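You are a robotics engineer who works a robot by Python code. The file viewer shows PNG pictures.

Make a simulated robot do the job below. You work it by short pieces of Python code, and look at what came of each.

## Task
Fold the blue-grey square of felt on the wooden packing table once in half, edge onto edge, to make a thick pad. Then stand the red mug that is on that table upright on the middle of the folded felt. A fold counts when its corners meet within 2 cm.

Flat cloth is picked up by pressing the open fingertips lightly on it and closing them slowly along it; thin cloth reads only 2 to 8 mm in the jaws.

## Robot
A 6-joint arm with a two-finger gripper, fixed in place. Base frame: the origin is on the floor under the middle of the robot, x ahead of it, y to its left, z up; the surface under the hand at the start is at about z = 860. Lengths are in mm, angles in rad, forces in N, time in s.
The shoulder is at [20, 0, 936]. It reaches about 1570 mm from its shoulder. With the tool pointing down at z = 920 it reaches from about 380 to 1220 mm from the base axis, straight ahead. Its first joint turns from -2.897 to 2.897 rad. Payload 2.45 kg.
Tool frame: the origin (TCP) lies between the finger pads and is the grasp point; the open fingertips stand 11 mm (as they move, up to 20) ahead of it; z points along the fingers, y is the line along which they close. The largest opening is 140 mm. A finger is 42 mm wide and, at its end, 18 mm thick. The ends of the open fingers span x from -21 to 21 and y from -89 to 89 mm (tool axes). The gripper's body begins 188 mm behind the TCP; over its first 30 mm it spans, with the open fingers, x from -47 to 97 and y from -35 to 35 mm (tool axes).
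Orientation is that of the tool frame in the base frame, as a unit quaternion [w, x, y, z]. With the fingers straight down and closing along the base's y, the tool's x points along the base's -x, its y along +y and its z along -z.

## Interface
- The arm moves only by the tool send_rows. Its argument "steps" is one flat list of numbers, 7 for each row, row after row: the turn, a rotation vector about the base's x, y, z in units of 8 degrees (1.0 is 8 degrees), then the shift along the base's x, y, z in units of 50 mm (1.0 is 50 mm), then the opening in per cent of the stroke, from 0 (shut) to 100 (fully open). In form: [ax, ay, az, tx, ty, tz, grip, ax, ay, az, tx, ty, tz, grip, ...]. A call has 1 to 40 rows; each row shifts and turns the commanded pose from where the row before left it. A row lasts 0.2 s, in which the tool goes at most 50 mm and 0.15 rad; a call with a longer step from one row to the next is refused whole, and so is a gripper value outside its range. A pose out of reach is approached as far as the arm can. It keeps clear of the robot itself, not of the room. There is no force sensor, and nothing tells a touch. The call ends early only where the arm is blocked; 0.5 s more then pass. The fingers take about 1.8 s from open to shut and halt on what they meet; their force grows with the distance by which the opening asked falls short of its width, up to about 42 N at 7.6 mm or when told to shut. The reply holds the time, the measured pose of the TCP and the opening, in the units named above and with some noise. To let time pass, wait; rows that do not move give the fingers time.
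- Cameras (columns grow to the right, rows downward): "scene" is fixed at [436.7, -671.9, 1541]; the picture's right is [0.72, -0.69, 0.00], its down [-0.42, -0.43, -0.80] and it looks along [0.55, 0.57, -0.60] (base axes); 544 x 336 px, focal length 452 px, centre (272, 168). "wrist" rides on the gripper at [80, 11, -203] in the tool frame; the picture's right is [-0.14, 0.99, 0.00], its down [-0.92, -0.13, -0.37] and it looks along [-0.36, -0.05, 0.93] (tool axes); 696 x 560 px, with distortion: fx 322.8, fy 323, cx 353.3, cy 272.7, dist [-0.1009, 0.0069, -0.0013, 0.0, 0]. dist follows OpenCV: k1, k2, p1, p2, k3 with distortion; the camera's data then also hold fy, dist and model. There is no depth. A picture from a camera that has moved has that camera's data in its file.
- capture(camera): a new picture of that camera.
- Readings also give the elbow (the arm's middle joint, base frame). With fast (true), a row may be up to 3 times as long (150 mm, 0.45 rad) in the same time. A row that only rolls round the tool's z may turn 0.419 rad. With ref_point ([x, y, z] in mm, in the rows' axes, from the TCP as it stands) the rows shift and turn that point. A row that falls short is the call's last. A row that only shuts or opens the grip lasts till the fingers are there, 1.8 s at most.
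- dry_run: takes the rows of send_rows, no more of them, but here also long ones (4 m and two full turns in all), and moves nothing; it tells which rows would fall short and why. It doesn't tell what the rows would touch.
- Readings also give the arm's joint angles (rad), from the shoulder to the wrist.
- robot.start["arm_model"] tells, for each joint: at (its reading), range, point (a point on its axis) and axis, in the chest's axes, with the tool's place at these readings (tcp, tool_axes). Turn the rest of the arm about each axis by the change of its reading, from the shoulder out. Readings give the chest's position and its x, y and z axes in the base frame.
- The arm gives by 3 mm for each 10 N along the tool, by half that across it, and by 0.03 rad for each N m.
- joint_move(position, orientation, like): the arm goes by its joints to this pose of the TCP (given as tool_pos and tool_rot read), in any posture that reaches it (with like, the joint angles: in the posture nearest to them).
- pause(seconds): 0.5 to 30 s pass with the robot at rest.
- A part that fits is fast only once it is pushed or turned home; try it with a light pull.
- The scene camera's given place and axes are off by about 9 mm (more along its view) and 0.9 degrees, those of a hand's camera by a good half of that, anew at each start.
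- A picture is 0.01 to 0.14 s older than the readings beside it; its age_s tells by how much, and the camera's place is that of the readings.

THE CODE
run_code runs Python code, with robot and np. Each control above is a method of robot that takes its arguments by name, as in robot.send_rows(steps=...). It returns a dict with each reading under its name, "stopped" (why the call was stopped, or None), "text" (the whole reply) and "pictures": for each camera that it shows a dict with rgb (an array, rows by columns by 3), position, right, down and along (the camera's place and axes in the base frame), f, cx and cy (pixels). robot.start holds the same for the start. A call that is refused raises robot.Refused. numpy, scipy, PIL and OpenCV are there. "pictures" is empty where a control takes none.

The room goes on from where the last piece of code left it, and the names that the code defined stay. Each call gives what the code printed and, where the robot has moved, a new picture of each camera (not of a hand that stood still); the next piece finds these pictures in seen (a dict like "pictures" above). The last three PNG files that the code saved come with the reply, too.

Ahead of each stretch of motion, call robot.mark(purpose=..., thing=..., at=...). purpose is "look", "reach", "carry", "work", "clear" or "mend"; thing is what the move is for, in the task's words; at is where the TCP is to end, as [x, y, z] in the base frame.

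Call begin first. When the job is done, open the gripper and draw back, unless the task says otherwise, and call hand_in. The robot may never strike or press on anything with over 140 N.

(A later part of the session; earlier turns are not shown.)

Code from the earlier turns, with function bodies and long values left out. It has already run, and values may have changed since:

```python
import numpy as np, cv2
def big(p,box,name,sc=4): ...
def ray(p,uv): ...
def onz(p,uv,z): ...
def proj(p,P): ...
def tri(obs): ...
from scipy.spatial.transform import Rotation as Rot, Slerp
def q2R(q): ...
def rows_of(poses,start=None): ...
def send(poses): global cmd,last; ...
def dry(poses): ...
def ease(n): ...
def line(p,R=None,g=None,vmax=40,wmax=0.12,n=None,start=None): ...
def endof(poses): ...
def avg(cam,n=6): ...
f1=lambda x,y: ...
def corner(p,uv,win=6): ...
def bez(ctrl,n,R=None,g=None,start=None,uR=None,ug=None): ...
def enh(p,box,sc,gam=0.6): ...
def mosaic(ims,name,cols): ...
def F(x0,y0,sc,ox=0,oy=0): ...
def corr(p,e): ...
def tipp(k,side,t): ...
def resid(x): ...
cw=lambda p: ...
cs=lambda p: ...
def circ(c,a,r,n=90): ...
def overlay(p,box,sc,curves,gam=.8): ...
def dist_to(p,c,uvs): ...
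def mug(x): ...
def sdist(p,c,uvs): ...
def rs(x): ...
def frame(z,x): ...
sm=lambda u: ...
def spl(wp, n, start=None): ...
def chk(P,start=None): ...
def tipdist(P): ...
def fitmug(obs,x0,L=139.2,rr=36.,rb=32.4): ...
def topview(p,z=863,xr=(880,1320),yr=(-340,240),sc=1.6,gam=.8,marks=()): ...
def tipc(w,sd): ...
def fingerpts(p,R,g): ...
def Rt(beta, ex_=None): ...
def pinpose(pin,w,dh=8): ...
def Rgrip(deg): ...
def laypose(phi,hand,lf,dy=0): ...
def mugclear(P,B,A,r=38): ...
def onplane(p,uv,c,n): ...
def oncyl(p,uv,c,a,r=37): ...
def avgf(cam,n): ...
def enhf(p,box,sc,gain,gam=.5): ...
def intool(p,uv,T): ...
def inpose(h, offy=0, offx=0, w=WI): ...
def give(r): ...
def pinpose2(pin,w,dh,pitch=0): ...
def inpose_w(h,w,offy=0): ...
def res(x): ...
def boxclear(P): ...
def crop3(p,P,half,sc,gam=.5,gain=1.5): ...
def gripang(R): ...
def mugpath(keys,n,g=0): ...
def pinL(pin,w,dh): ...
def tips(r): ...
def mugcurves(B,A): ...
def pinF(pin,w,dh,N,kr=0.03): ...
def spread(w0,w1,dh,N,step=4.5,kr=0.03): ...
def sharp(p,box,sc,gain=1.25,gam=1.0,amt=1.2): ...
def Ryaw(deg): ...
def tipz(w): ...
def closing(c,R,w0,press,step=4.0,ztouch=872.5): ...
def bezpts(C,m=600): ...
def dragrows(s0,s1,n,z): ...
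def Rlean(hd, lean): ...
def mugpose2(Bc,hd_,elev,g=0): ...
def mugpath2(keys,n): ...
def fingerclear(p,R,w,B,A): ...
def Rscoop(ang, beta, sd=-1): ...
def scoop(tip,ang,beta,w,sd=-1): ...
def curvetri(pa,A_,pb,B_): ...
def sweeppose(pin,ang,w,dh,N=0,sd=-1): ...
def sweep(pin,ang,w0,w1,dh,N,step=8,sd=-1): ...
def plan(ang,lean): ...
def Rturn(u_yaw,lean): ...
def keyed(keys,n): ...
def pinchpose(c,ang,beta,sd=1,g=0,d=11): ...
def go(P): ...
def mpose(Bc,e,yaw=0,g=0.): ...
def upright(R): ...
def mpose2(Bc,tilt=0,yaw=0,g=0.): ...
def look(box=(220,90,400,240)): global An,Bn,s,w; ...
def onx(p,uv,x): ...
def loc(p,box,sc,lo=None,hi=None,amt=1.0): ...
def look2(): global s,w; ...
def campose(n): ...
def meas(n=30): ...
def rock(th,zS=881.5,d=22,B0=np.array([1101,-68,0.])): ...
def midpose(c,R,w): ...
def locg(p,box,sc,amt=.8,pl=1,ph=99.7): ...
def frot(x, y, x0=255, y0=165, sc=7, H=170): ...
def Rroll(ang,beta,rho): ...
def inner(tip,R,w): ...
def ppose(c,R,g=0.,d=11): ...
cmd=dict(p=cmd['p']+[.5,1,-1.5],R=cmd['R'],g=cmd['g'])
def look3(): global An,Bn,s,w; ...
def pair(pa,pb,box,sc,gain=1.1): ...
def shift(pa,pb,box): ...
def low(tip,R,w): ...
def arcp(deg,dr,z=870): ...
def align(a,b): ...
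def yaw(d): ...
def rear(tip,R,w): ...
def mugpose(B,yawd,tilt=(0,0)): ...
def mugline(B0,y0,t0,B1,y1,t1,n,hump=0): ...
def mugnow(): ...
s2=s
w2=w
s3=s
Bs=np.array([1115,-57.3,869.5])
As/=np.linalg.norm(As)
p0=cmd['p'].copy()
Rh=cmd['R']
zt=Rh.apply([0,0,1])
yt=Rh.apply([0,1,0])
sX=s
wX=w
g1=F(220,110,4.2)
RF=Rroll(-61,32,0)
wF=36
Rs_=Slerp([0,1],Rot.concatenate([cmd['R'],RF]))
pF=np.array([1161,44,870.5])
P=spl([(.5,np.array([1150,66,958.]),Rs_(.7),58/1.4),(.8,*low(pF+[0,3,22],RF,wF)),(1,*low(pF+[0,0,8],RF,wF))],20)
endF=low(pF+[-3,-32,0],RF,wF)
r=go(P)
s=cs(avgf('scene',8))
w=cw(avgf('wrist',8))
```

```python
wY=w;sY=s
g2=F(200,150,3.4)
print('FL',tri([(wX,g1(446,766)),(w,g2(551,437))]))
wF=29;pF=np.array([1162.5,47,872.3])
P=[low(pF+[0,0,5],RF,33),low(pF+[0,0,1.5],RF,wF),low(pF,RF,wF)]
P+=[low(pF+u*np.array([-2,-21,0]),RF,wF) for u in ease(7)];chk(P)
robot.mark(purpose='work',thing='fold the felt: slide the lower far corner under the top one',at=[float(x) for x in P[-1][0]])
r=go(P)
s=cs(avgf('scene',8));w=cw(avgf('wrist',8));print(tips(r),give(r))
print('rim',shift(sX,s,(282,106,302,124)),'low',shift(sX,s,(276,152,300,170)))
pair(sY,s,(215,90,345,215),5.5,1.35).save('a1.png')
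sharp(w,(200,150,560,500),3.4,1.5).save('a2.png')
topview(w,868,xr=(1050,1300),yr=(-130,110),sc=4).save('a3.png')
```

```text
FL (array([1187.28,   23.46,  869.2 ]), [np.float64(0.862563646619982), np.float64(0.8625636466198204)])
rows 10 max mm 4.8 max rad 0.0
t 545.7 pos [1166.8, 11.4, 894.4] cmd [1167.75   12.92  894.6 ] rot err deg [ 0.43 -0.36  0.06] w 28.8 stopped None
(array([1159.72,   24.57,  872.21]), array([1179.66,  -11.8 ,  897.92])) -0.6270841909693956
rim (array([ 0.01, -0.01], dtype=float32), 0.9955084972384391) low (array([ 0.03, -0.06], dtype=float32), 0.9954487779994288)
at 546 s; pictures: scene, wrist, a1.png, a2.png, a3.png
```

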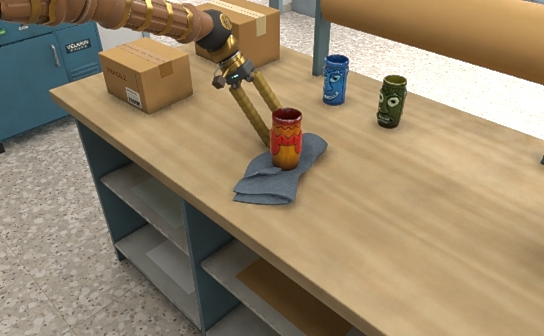

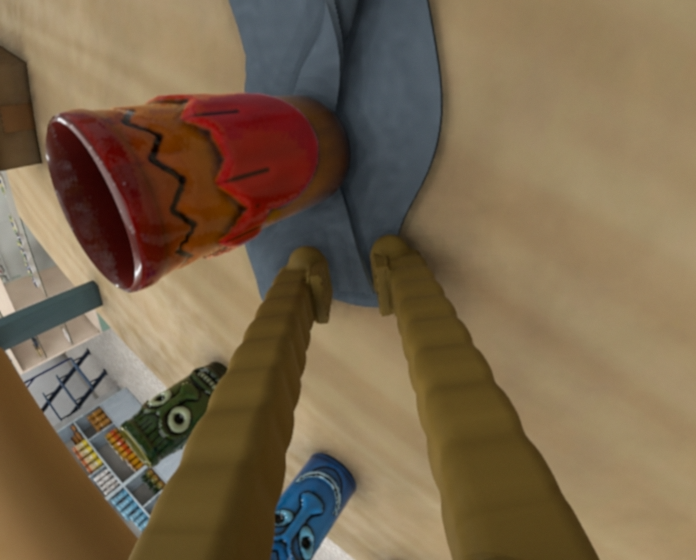

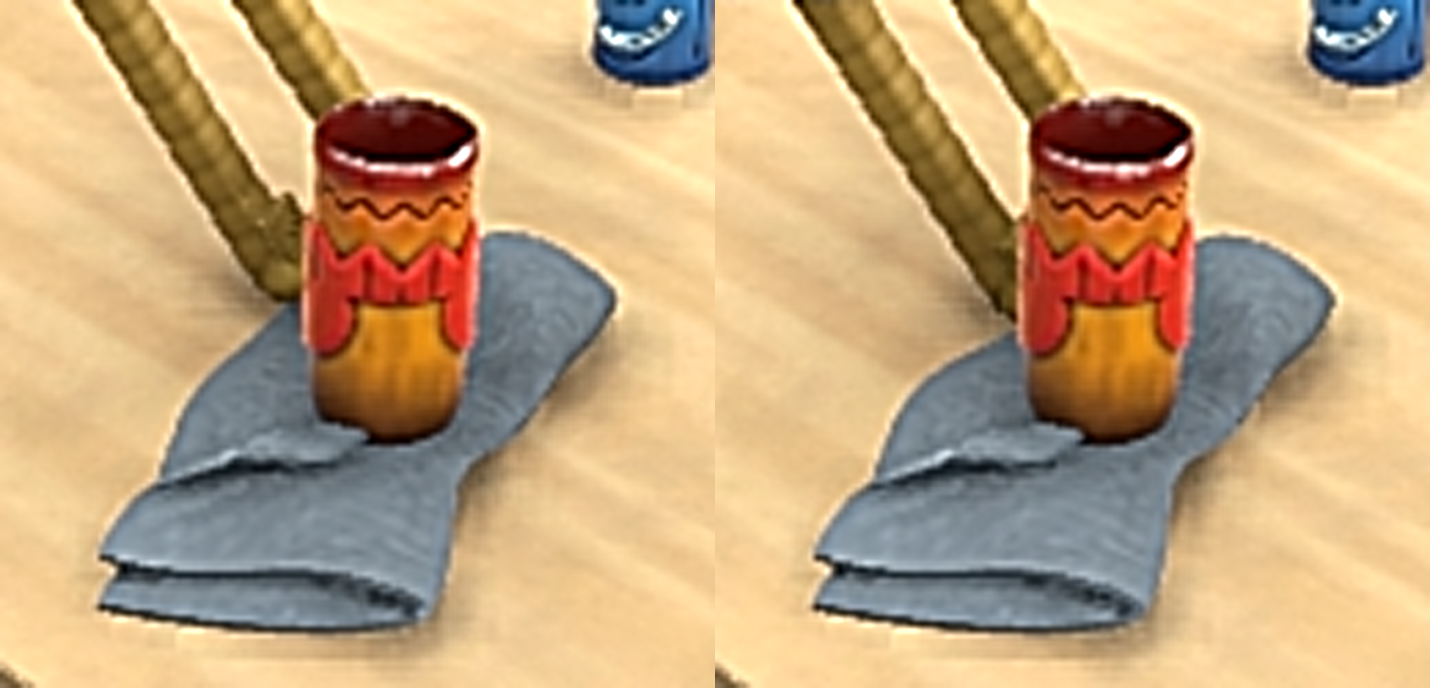

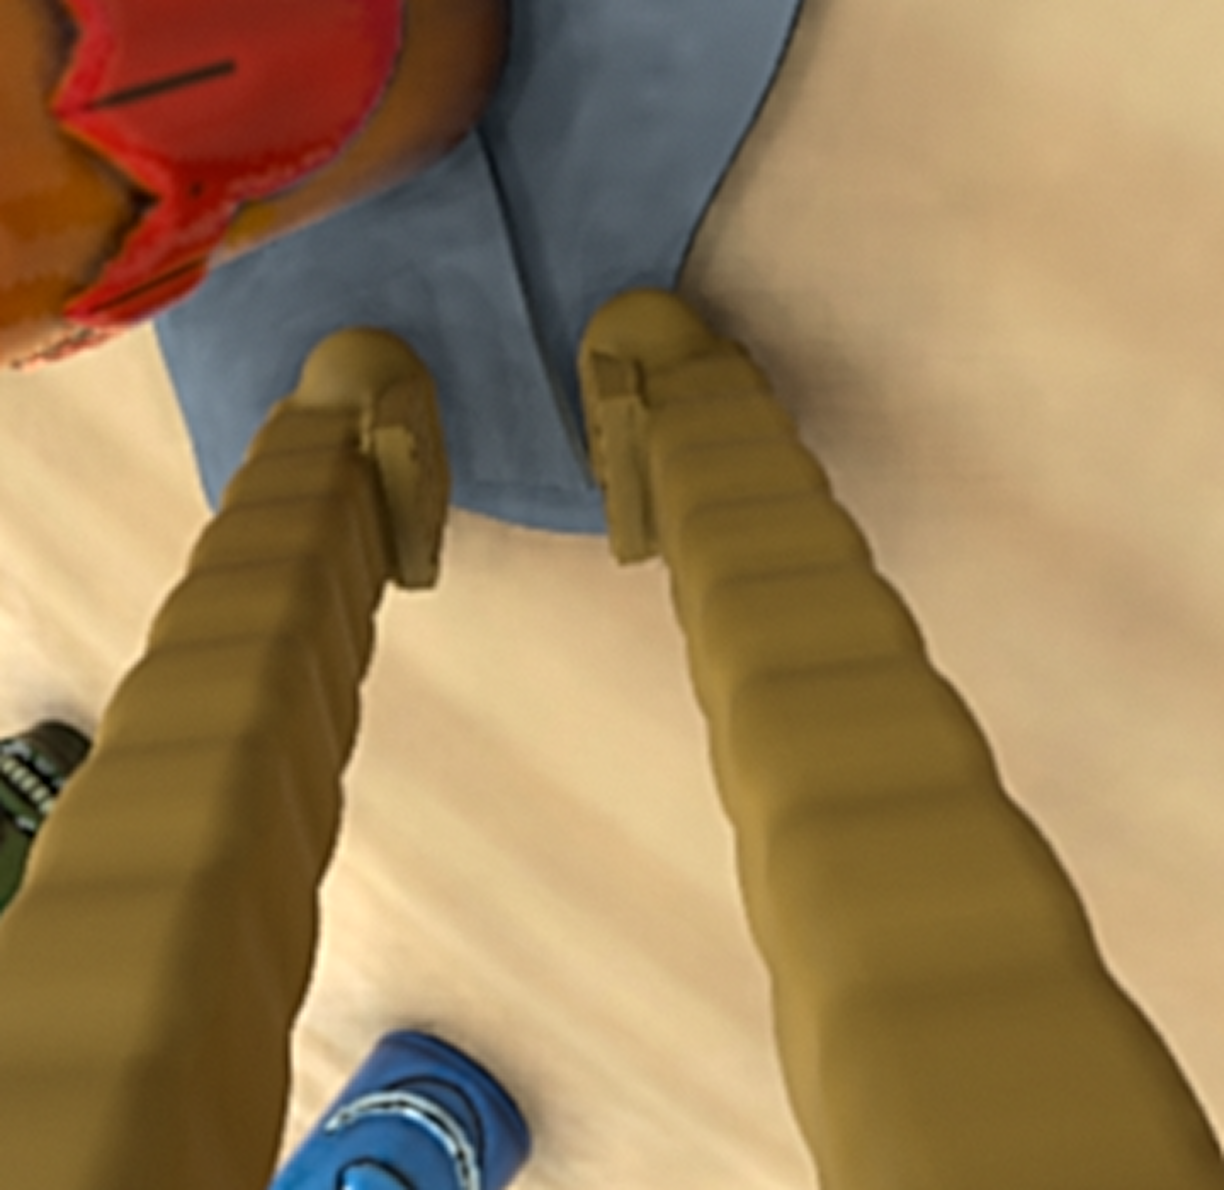

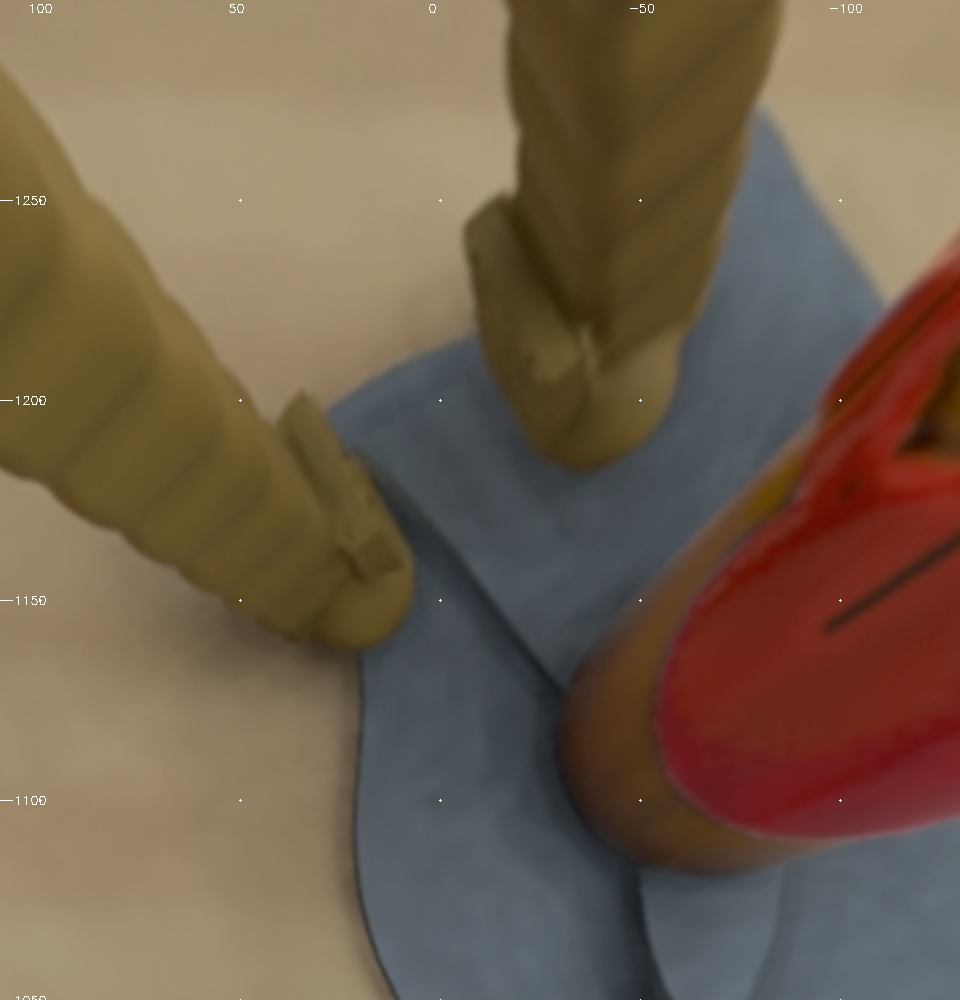

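```python
e0=pF+[-2,-21,0];e1=e0+[0,-11,0]
P=[low(e0+u*(e1-e0),RF,wF) for u in ease(4)]
robot.mark(purpose='work',thing='fold the felt: slide the lower far corner under the top one',at=[float(x) for x in P[-1][0]])
r=go(P);print(tips(r))
P=spl([(.35,*low(e1+[0,0,8],RF,wF)),(1,*low(e1+[-18,40,38],Rroll(-63,30,0),40))],9);chk(P)
print([min(round(c[0]) for c in fingerclear(p,R,g*1.4,Bs,As)) for p,R,g in P])
robot.mark(purpose='clear',thing='lower far corner of the felt',at=[float(x) for x in P[-1][0]])
r=go(P)
s=cs(avgf('scene',8));w=cw(avgf('wrist',8))
print('rim',shift(sX,s,(282,106,302,124)),'low',shift(sX,s,(276,152,300,170)))
pair(sY,s,(215,90,345,215),5.5,1.35).save('a1.png')
sharp(w,(220,120,460,360),5,1.5).save('a2.png')
topview(w,868,xr=(1050,1300),yr=(-130,110),sc=4).save('a3.png')
```

```text
t 546.8 pos [1167.5, 0.4, 894.9] cmd [1167.75    1.92  894.6 ] rot err deg [ 0.27 -0.18 -0.01] w 28.8 stopped None
(array([1160.36,   13.51,  872.69]), array([1180.34,  -22.81,  898.45]))
rows 9 max mm 11.9 max rad 0.012
[14, 14, 14, 14, 14, 16, 19, 22, 24]
t 548.9 pos [1151.3, 36.2, 933.1] cmd [1151.84   36.68  934.68] rot err deg [-0.53 -0.12  0.31] w 39.8 stopped None
rim (array([ 0.04, -0.07], dtype=float32), 0.9921556413379833) low (array([-0.01, -0.  ], dtype=float32), 0.9983695867934864)
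at 549 s; pictures: scene, wrist, a1.png, a2.png, a3.png
```

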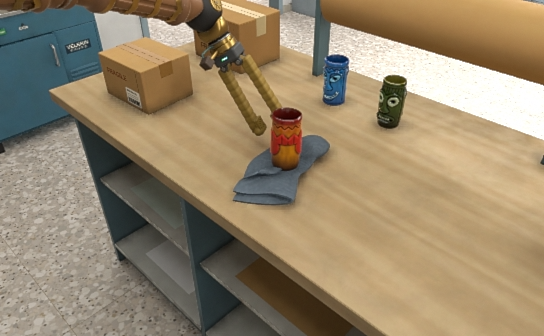

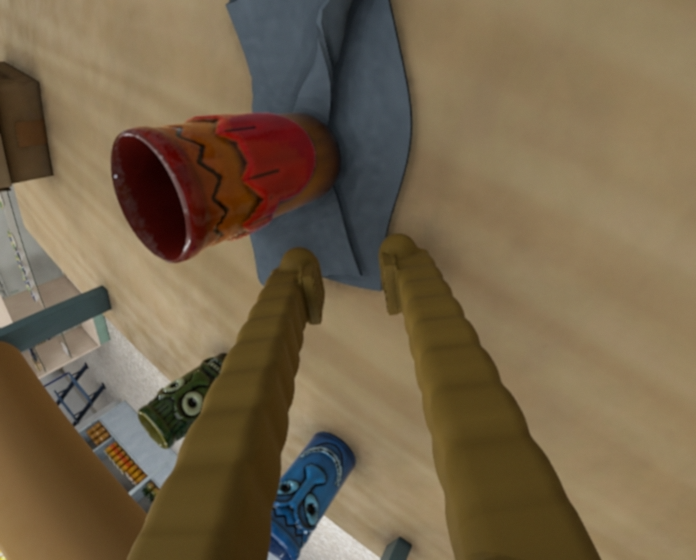

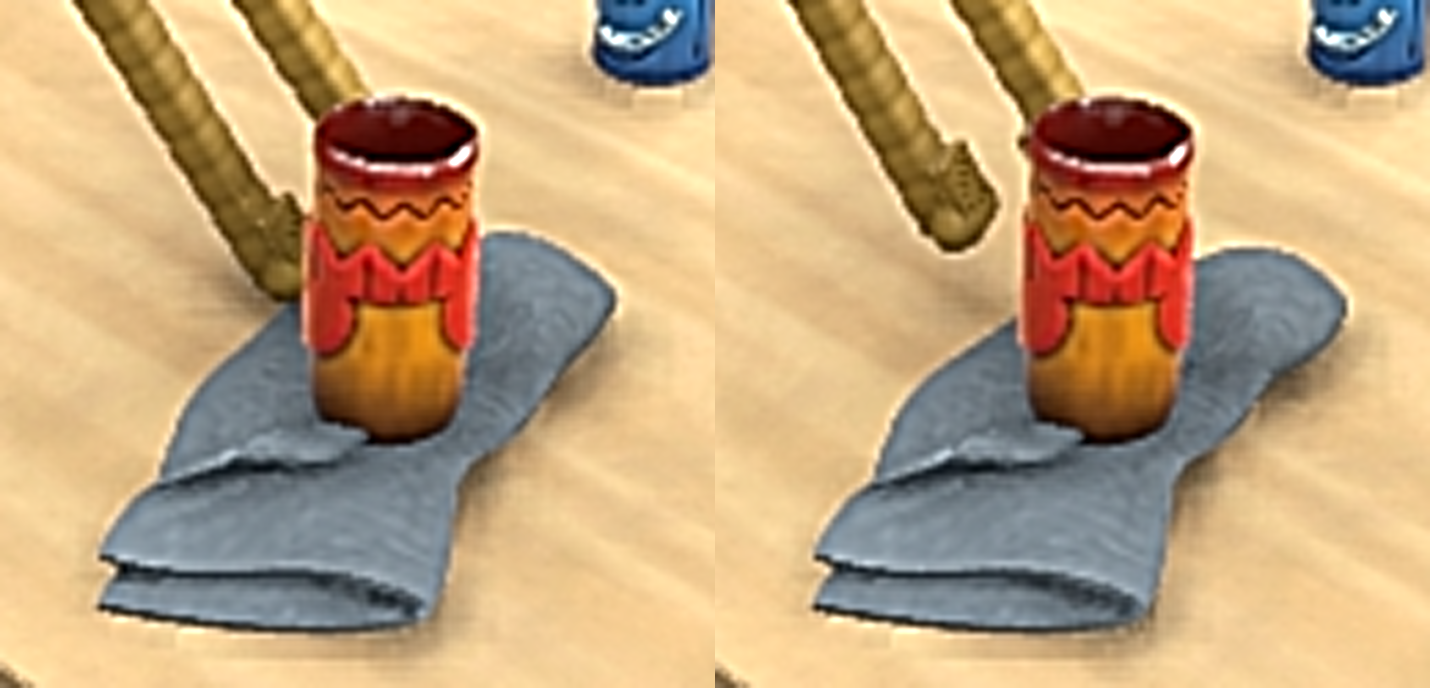

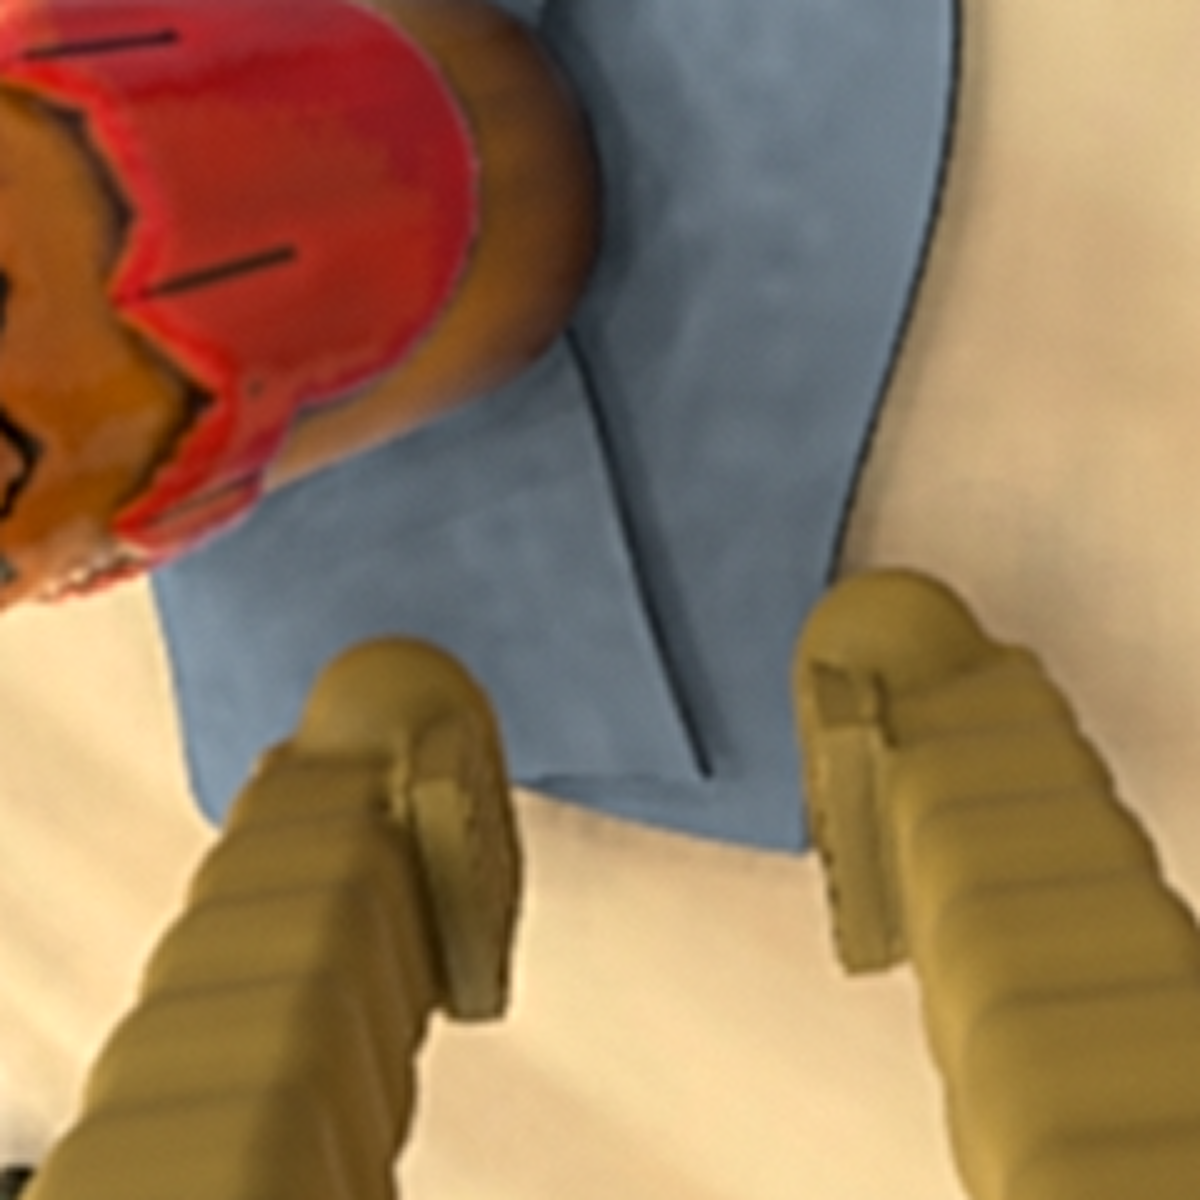

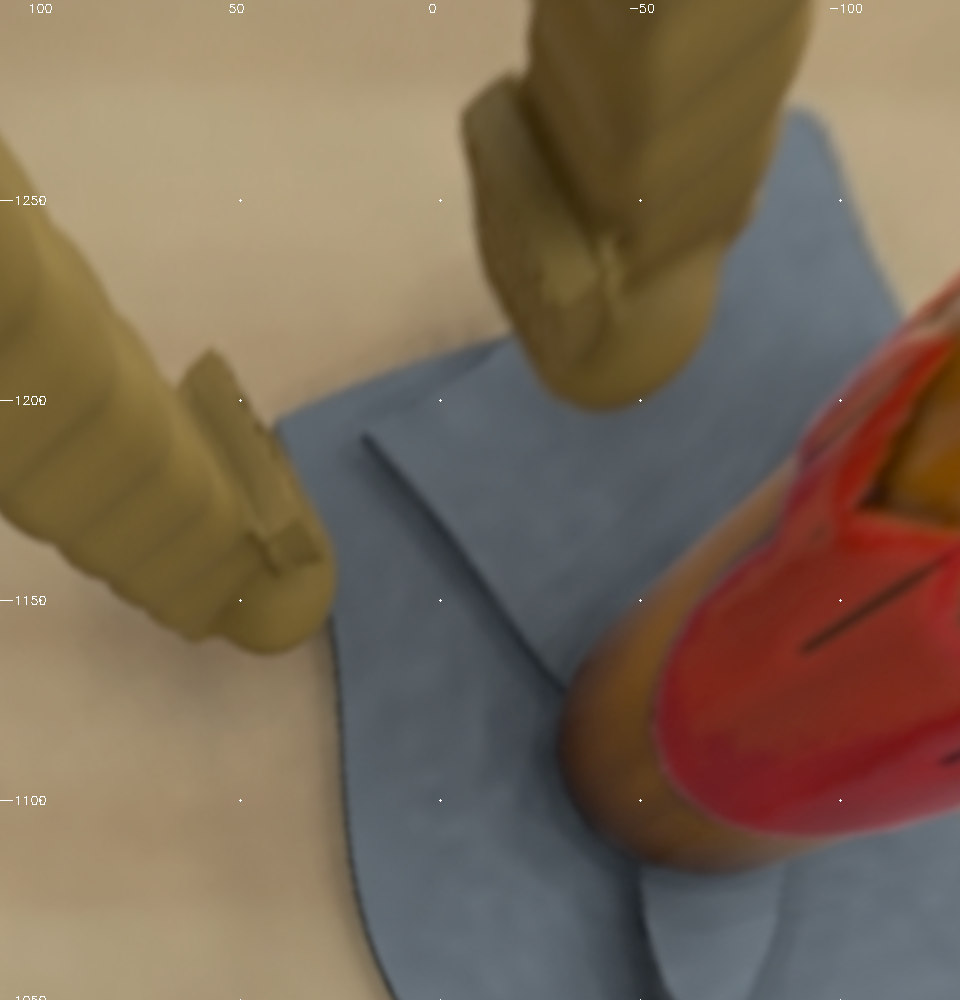

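```python
wZ=w;sZ=s
g3=F(220,120,5)
print('FL',onz(w,g3(710,778),870),'edge',[onz(w,g3(*q),865.5).round(1) for q in [(835,570),(870,440),(803,853)]])
RF=Rroll(-56,32,0);wF=29
pF=np.array([1171,33,872.0]);e1=pF+[-1,-26,0]
P=spl([(.7,*low(pF+[0,1,9],RF,31)),(1,*low(pF,RF,wF))],9)
P+=[low(pF+u*(e1-pF),RF,wF) for u in ease(8)];P+=[P[-1]]
n1=len(P);st=dict(p=P[-1][0],R=RF,g=P[-1][2])
P+=spl([(.4,*low(e1+[-1,2,8],RF,wF)),(1,*low(e1+[-34,58,48],Rroll(-66,30,0),44))],11,start=st);chk(P)
print([min(round(c[0]) for c in fingerclear(p,R,g*1.4,Bs,As)) for p,R,g in P])
robot.mark(purpose='work',thing='fold the felt: slide the lower far corner under the top one',at=[float(x) for x in P[n1-1][0]])
r=go(P[:n1]);print(tips(r));w_in=cw(avgf('wrist',3))
robot.mark(purpose='clear',thing='lower far corner of the felt',at=[float(x) for x in P[-1][0]])
r=go(P[n1:])
s=cs(avgf('scene',8));w=cw(avgf('wrist',8))
print('rim',shift(sX,s,(282,106,302,124)),'low',shift(sX,s,(276,152,300,170)))
topview(w_in,868,xr=(1100,1300),yr=(-130,110),sc=4).save('a1.png')
sharp(w,(220,120,460,360),5,1.5).save('a2.png')
topview(w,868,xr=(1100,1300),yr=(-130,110),sc=4).save('a3.png')
```

```text
FL [1189.7    20.45  870.  ] edge [array([1144.5,   26.9,  865.5]), array([1121.7,   24.6,  865.5]), array([1196.6,   40.3,  865.5])]
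rows 29 max mm 15.7 max rad 0.04
[24, 26, 28, 31, 34, 36, 36, 37, 37, 36, 34, 31, 28, 25, 22, 21, 20, 20, 20, 20, 20, 20, 20, 20, 19, 19, 21, 24, 25]
t 552.7 pos [1177.5, -6.9, 895.5] cmd [1178.36   -5.4   894.3 ] rot err deg [-0.18 -0.07  0.14] w 29.7 stopped None
(array([1168.97,    5.66,  872.97]), array([1192.59,  -29.14,  899.45]))
t 555.1 pos [1143.7, 43.4, 943.8] cmd [1145.09   44.59  945.3 ] rot err deg [-0.16 -0.33  0.34] w 44.2 stopped None
rim (array([-0.19, -0.14], dtype=float32), 0.9825118508835484) low (array([ 0.06, -0.01], dtype=float32), 0.9933782550622131)
at 555 s; pictures: scene, wrist, a1.png, a2.png, a3.png
```

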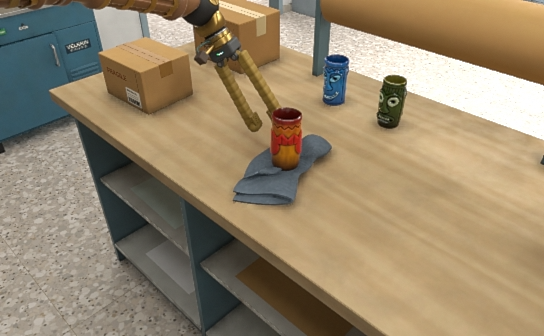

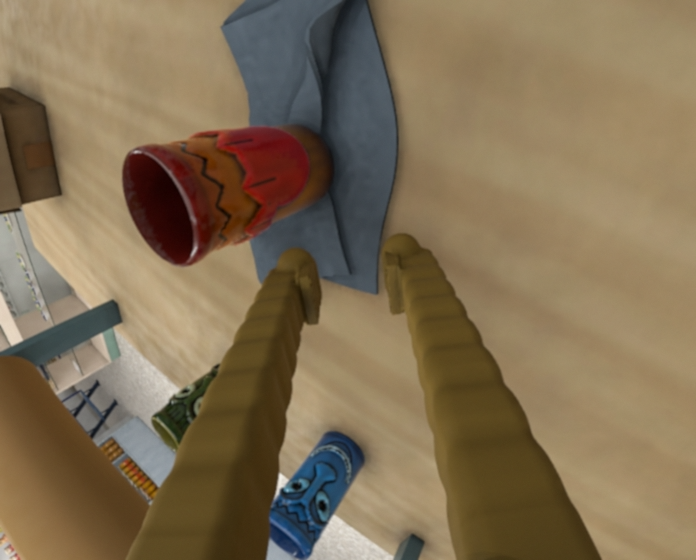

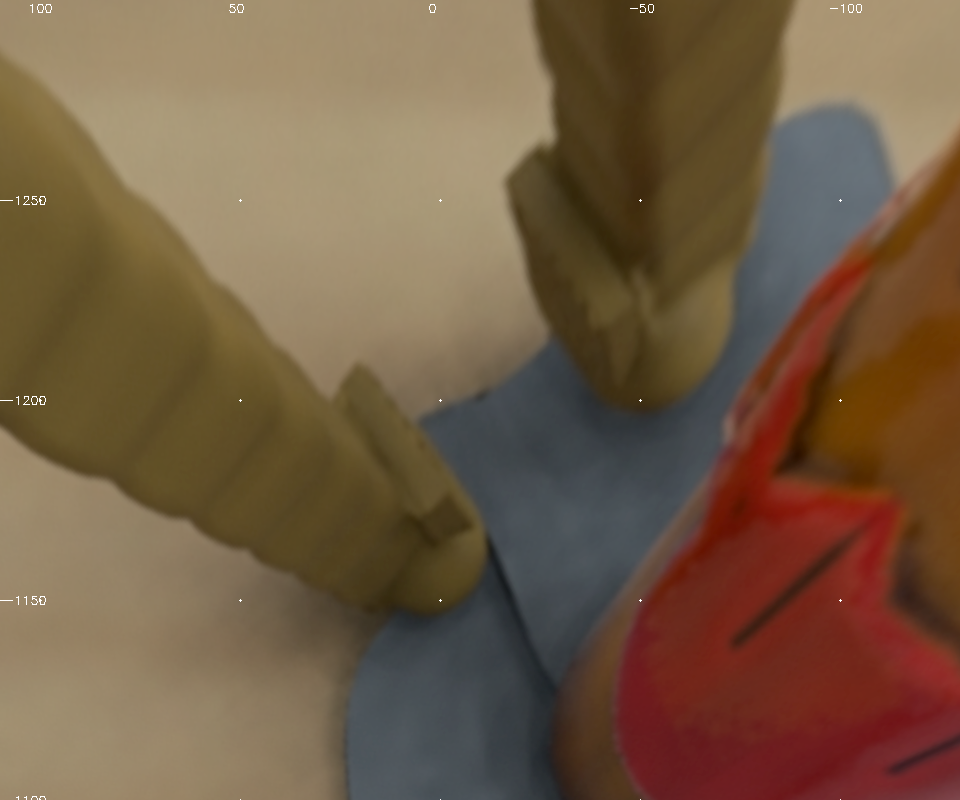

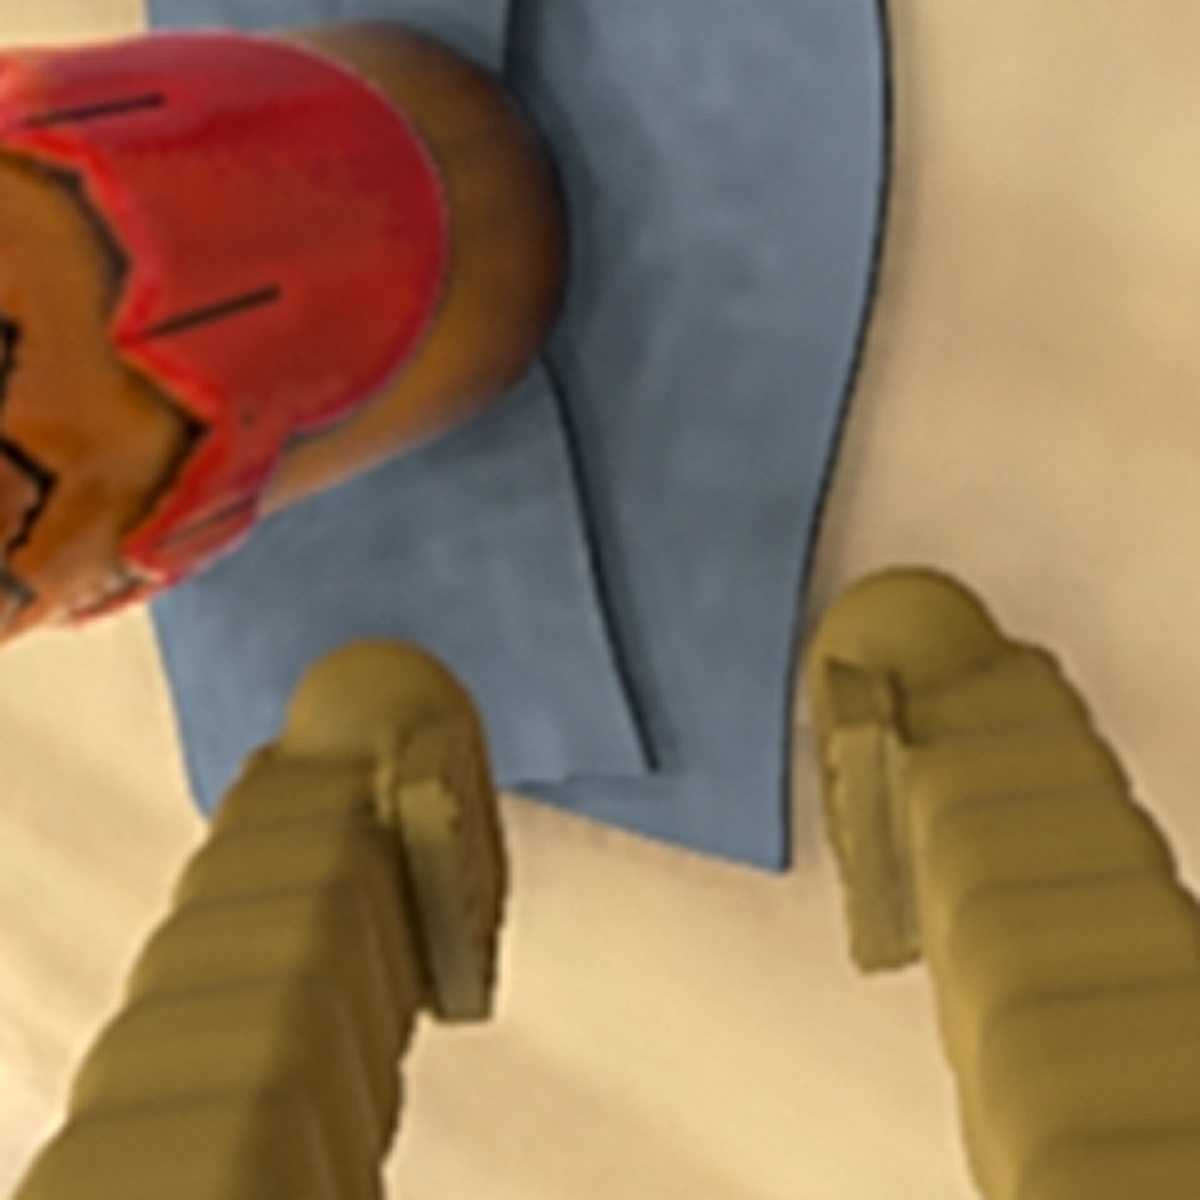

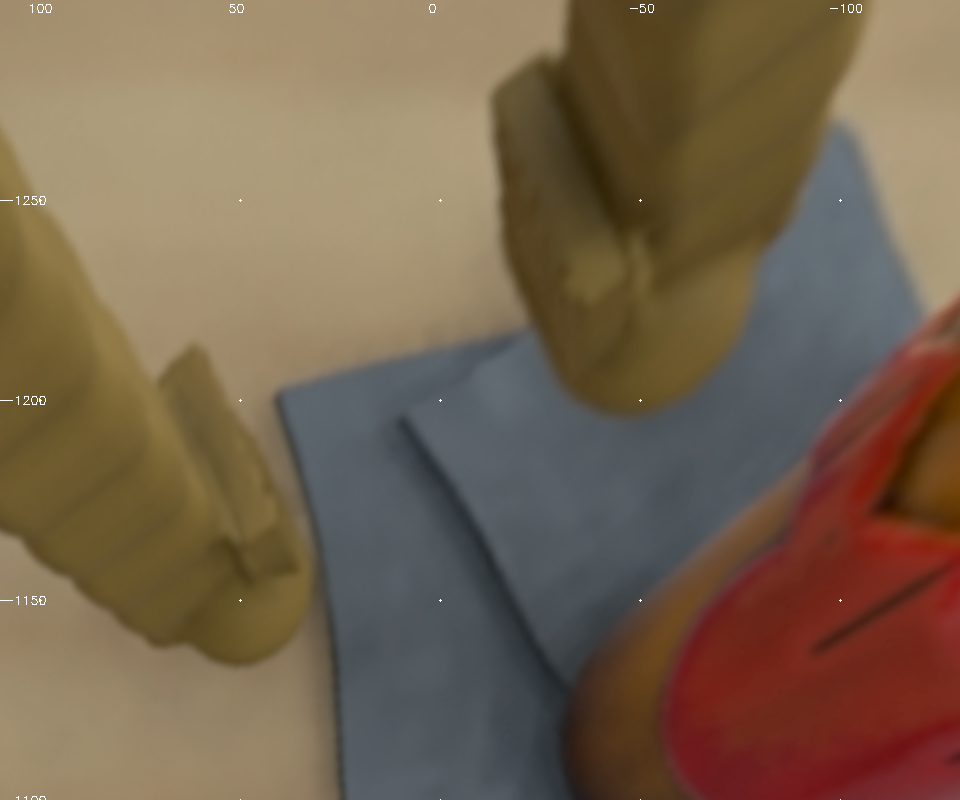

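```python
g3=F(220,120,5)
print('FL',onz(w,g3(657,772),870),'FR',onz(w,g3(784,871),865.5))
RF=Rroll(-56,30,0);wF=29
q0=np.array([1186,-6,875.]);q1=q0+[-14,23,0]
P=spl([(.7,*low(q0+[0,1,14],RF,31)),(1,*low(q0,RF,wF))],10)
P+=[low(q0+u*(q1-q0),Rroll(-56+8*u,30,0),wF) for u in ease(8)]
n1=len(P);st=dict(p=P[-1][0],R=P[-1][1],g=P[-1][2])
P+=spl([(.45,*low(q1+[0,0,11],P[-1][1],wF)),(1,*low([1146,60,908],Rroll(-58,30,0),44))],10,start=st);chk(P)
print([min(round(c[0]) for c in fingerclear(p,R,g*1.4,Bs,As)) for p,R,g in P])
robot.mark(purpose='work',thing='fold the felt: draw the top far corner forward',at=[float(x) for x in P[n1-1][0]])
r=go(P[:n1]);print(tips(r));w_in=cw(avgf('wrist',3))
robot.mark(purpose='reach',thing='lower far corner of the felt',at=[float(x) for x in P[-1][0]])
r=go(P[n1:])
s=cs(avgf('scene',8));w=cw(avgf('wrist',8))
print('rim',shift(sX,s,(282,106,302,124)),'low',shift(sX,s,(276,152,300,170)))
topview(w_in,868,xr=(1100,1300),yr=(-130,110),sc=4).save('a1.png')
pair(sZ,s,(215,90,345,215),5.5,1.35).save('a2.png')
topview(w,868,xr=(1100,1300),yr=(-130,110),sc=4).save('a3.png')
```

```text
FL [1194.03   11.29  870.  ] FR [1203.59   39.91  865.5 ]
rows 28 max mm 18.2 max rad 0.047
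[24, 21, 20, 23, 26, 27, 27, 27, 26, 26, 26, 26, 27, 28, 29, 30, 30, 31, 31, 31, 31, 31, 31, 31, 31, 31, 32, 32]
t 559.6 pos [1181.0, 2.8, 897.9] cmd [1182.52    5.31  896.76] rot err deg [-0.35  0.04  0.32] w 28.1 stopped None
(array([1170.66,   14.  ,  876.3 ]), array([1198.72,  -16.65,  900.52]))
t 562.1 pos [1157.7, 38.8, 930.1] cmd [1157.84   41.05  933.3 ] rot err deg [-0.37 -0.45 -0.08] w 43.1 stopped None
rim (array([-0.16,  0.24], dtype=float32), 0.9656637314447558) low (array([-0.24, -0.25], dtype=float32), 0.9459707784471836)
at 562 s; pictures: scene, wrist, a1.png, a2.png, a3.png
```

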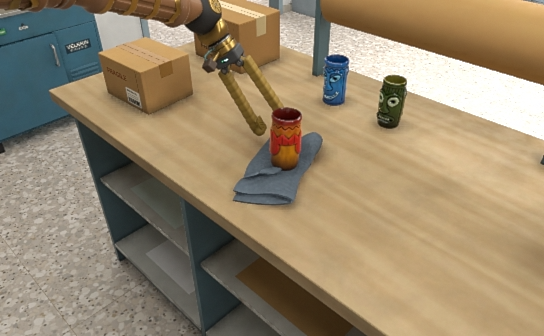

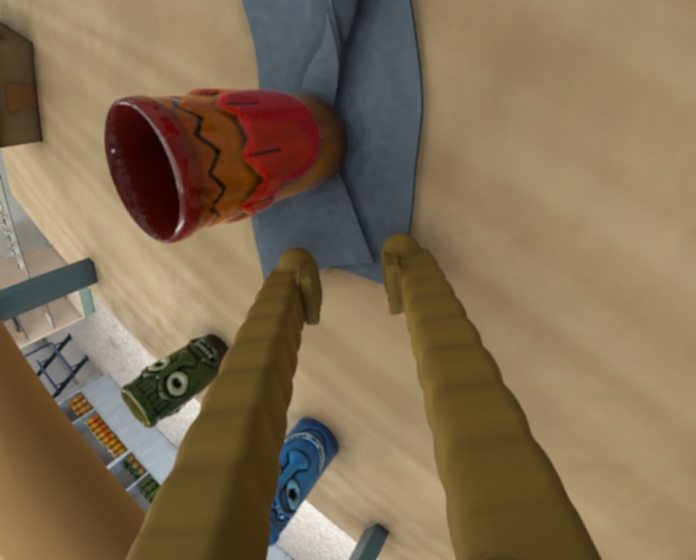

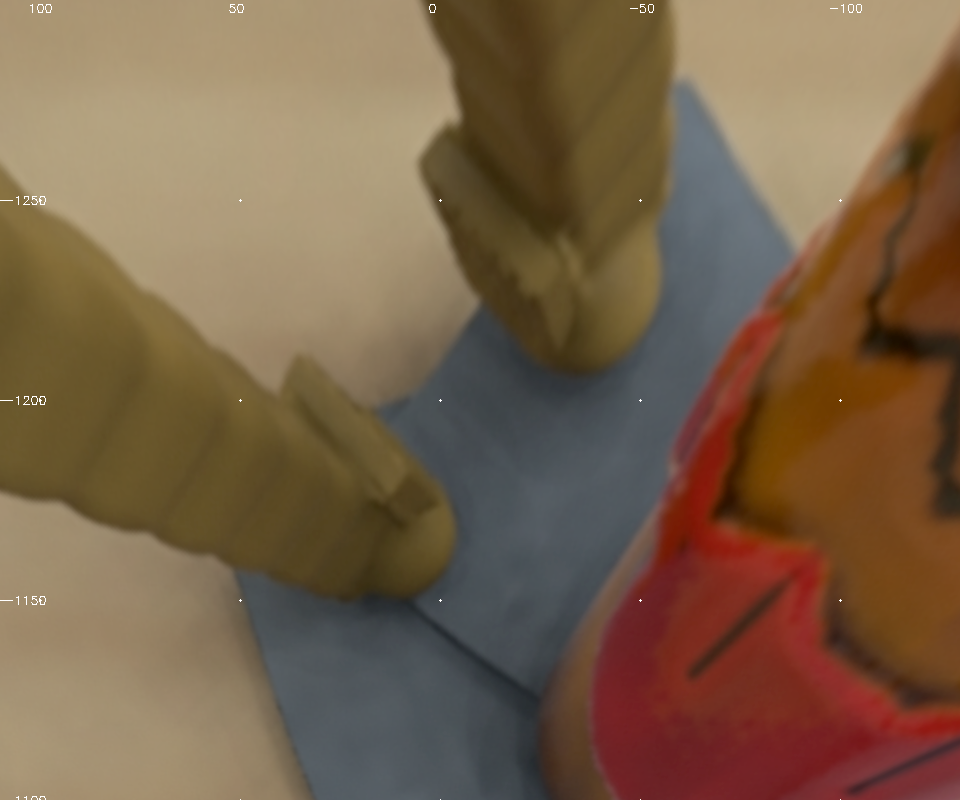

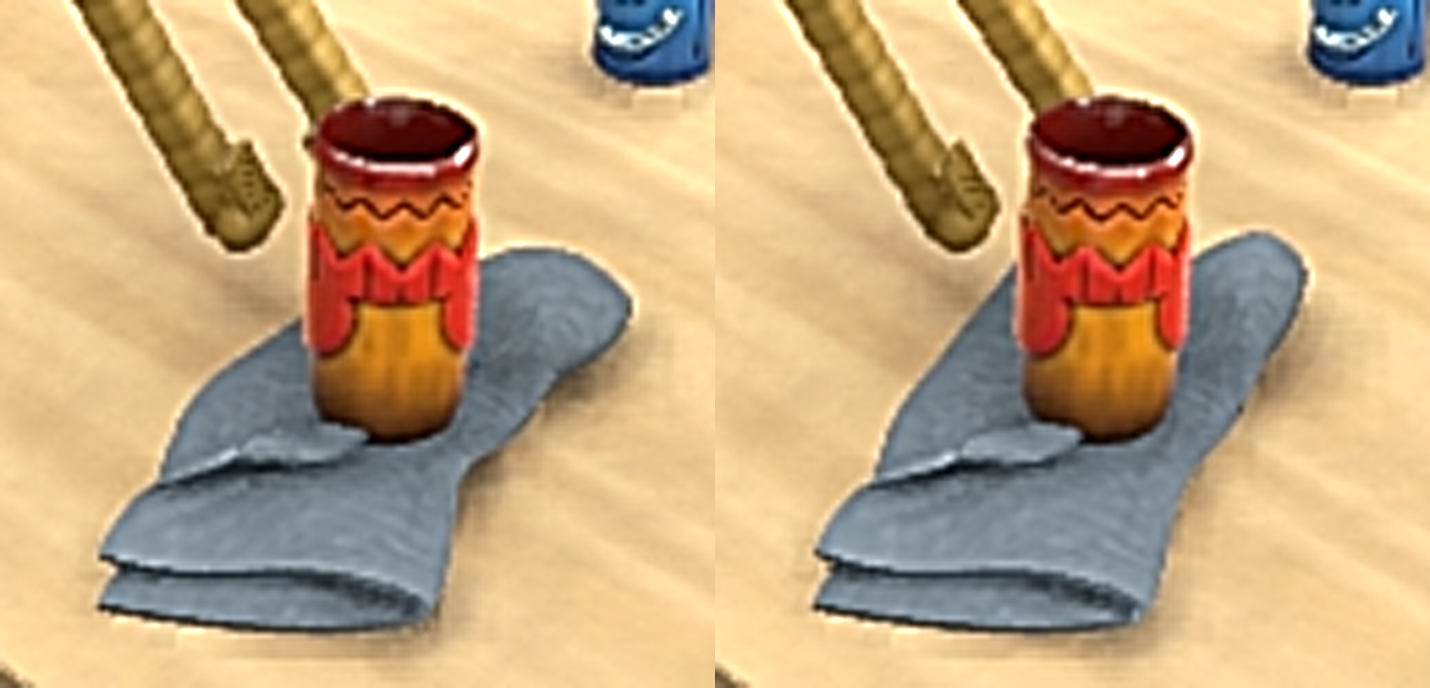

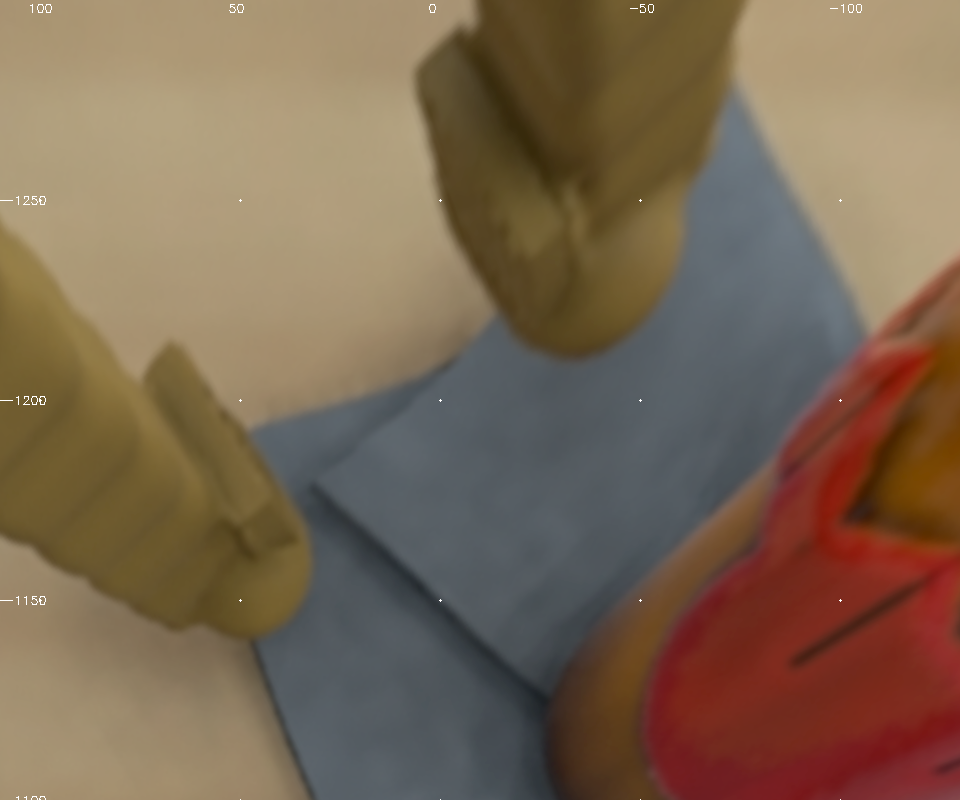

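```python
sA2=s
RF=Rroll(-52,31,0);wF=24
pF=np.array([1153,49,872.2]);e1=pF+[-5,-27,0]
P=spl([(.65,*low(pF+[0,1,9],RF,27)),(1,*low(pF,RF,wF))],8)
P+=[low(pF+u*(e1-pF),RF,wF) for u in ease(9)];P+=[P[-1]]
n1=len(P);st=dict(p=P[-1][0],R=RF,g=P[-1][2])
P+=spl([(.4,*low(e1+[-1,1,8],RF,wF)),(1,*low([1128,78,925],Rroll(-66,30,0),46))],11,start=st);chk(P)
print([min(round(c[0]) for c in fingerclear(p,R,g*1.4,Bs,As)) for p,R,g in P])
robot.mark(purpose='work',thing='fold the felt: slide the lower far corner under the top one',at=[float(x) for x in P[n1-1][0]])
r=go(P[:n1]);print(tips(r));w_in=cw(avgf('wrist',3))
robot.mark(purpose='clear',thing='lower far corner of the felt',at=[float(x) for x in P[-1][0]])
r=go(P[n1:])
s=cs(avgf('scene',8));w=cw(avgf('wrist',8))
print('rim',shift(sX,s,(282,106,302,124)),'low',shift(sX,s,(276,152,300,170)))
topview(w_in,868,xr=(1100,1300),yr=(-130,110),sc=4).save('a1.png')
pair(sA2,s,(215,90,345,215),5.5,1.35).save('a2.png')
topview(w,868,xr=(1100,1300),yr=(-130,110),sc=4).save('a3.png')
```

```text
rows 29 max mm 15.0 max rad 0.055
[32, 34, 35, 37, 38, 39, 39, 39, 38, 36, 33, 29, 25, 21, 18, 16, 15, 15, 15, 15, 15, 15, 15, 16, 18, 23, 28, 32, 33]
t 565.8 pos [1155.3, 10.0, 893.0] cmd [1156.12   11.6   892.96] rot err deg [ 0.02 -0.18  0.19] w 23.7 stopped None
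(array([1147.29,   20.28,  872.3 ]), array([1170.38,   -9.17,  894.87]))
t 569.1 pos [1137.7, 56.1, 948.9] cmd [1137.45   56.77  950.75] rot err deg [-0.22 -0.6   0.28] w 45.2 stopped None
rim (array([-0.12,  0.24], dtype=float32), 0.9724569391242843) low (array([-0.31, -0.17], dtype=float32), 0.9571287044945703)
at 569 s; pictures: scene, wrist, a1.png, a2.png, a3.png
```

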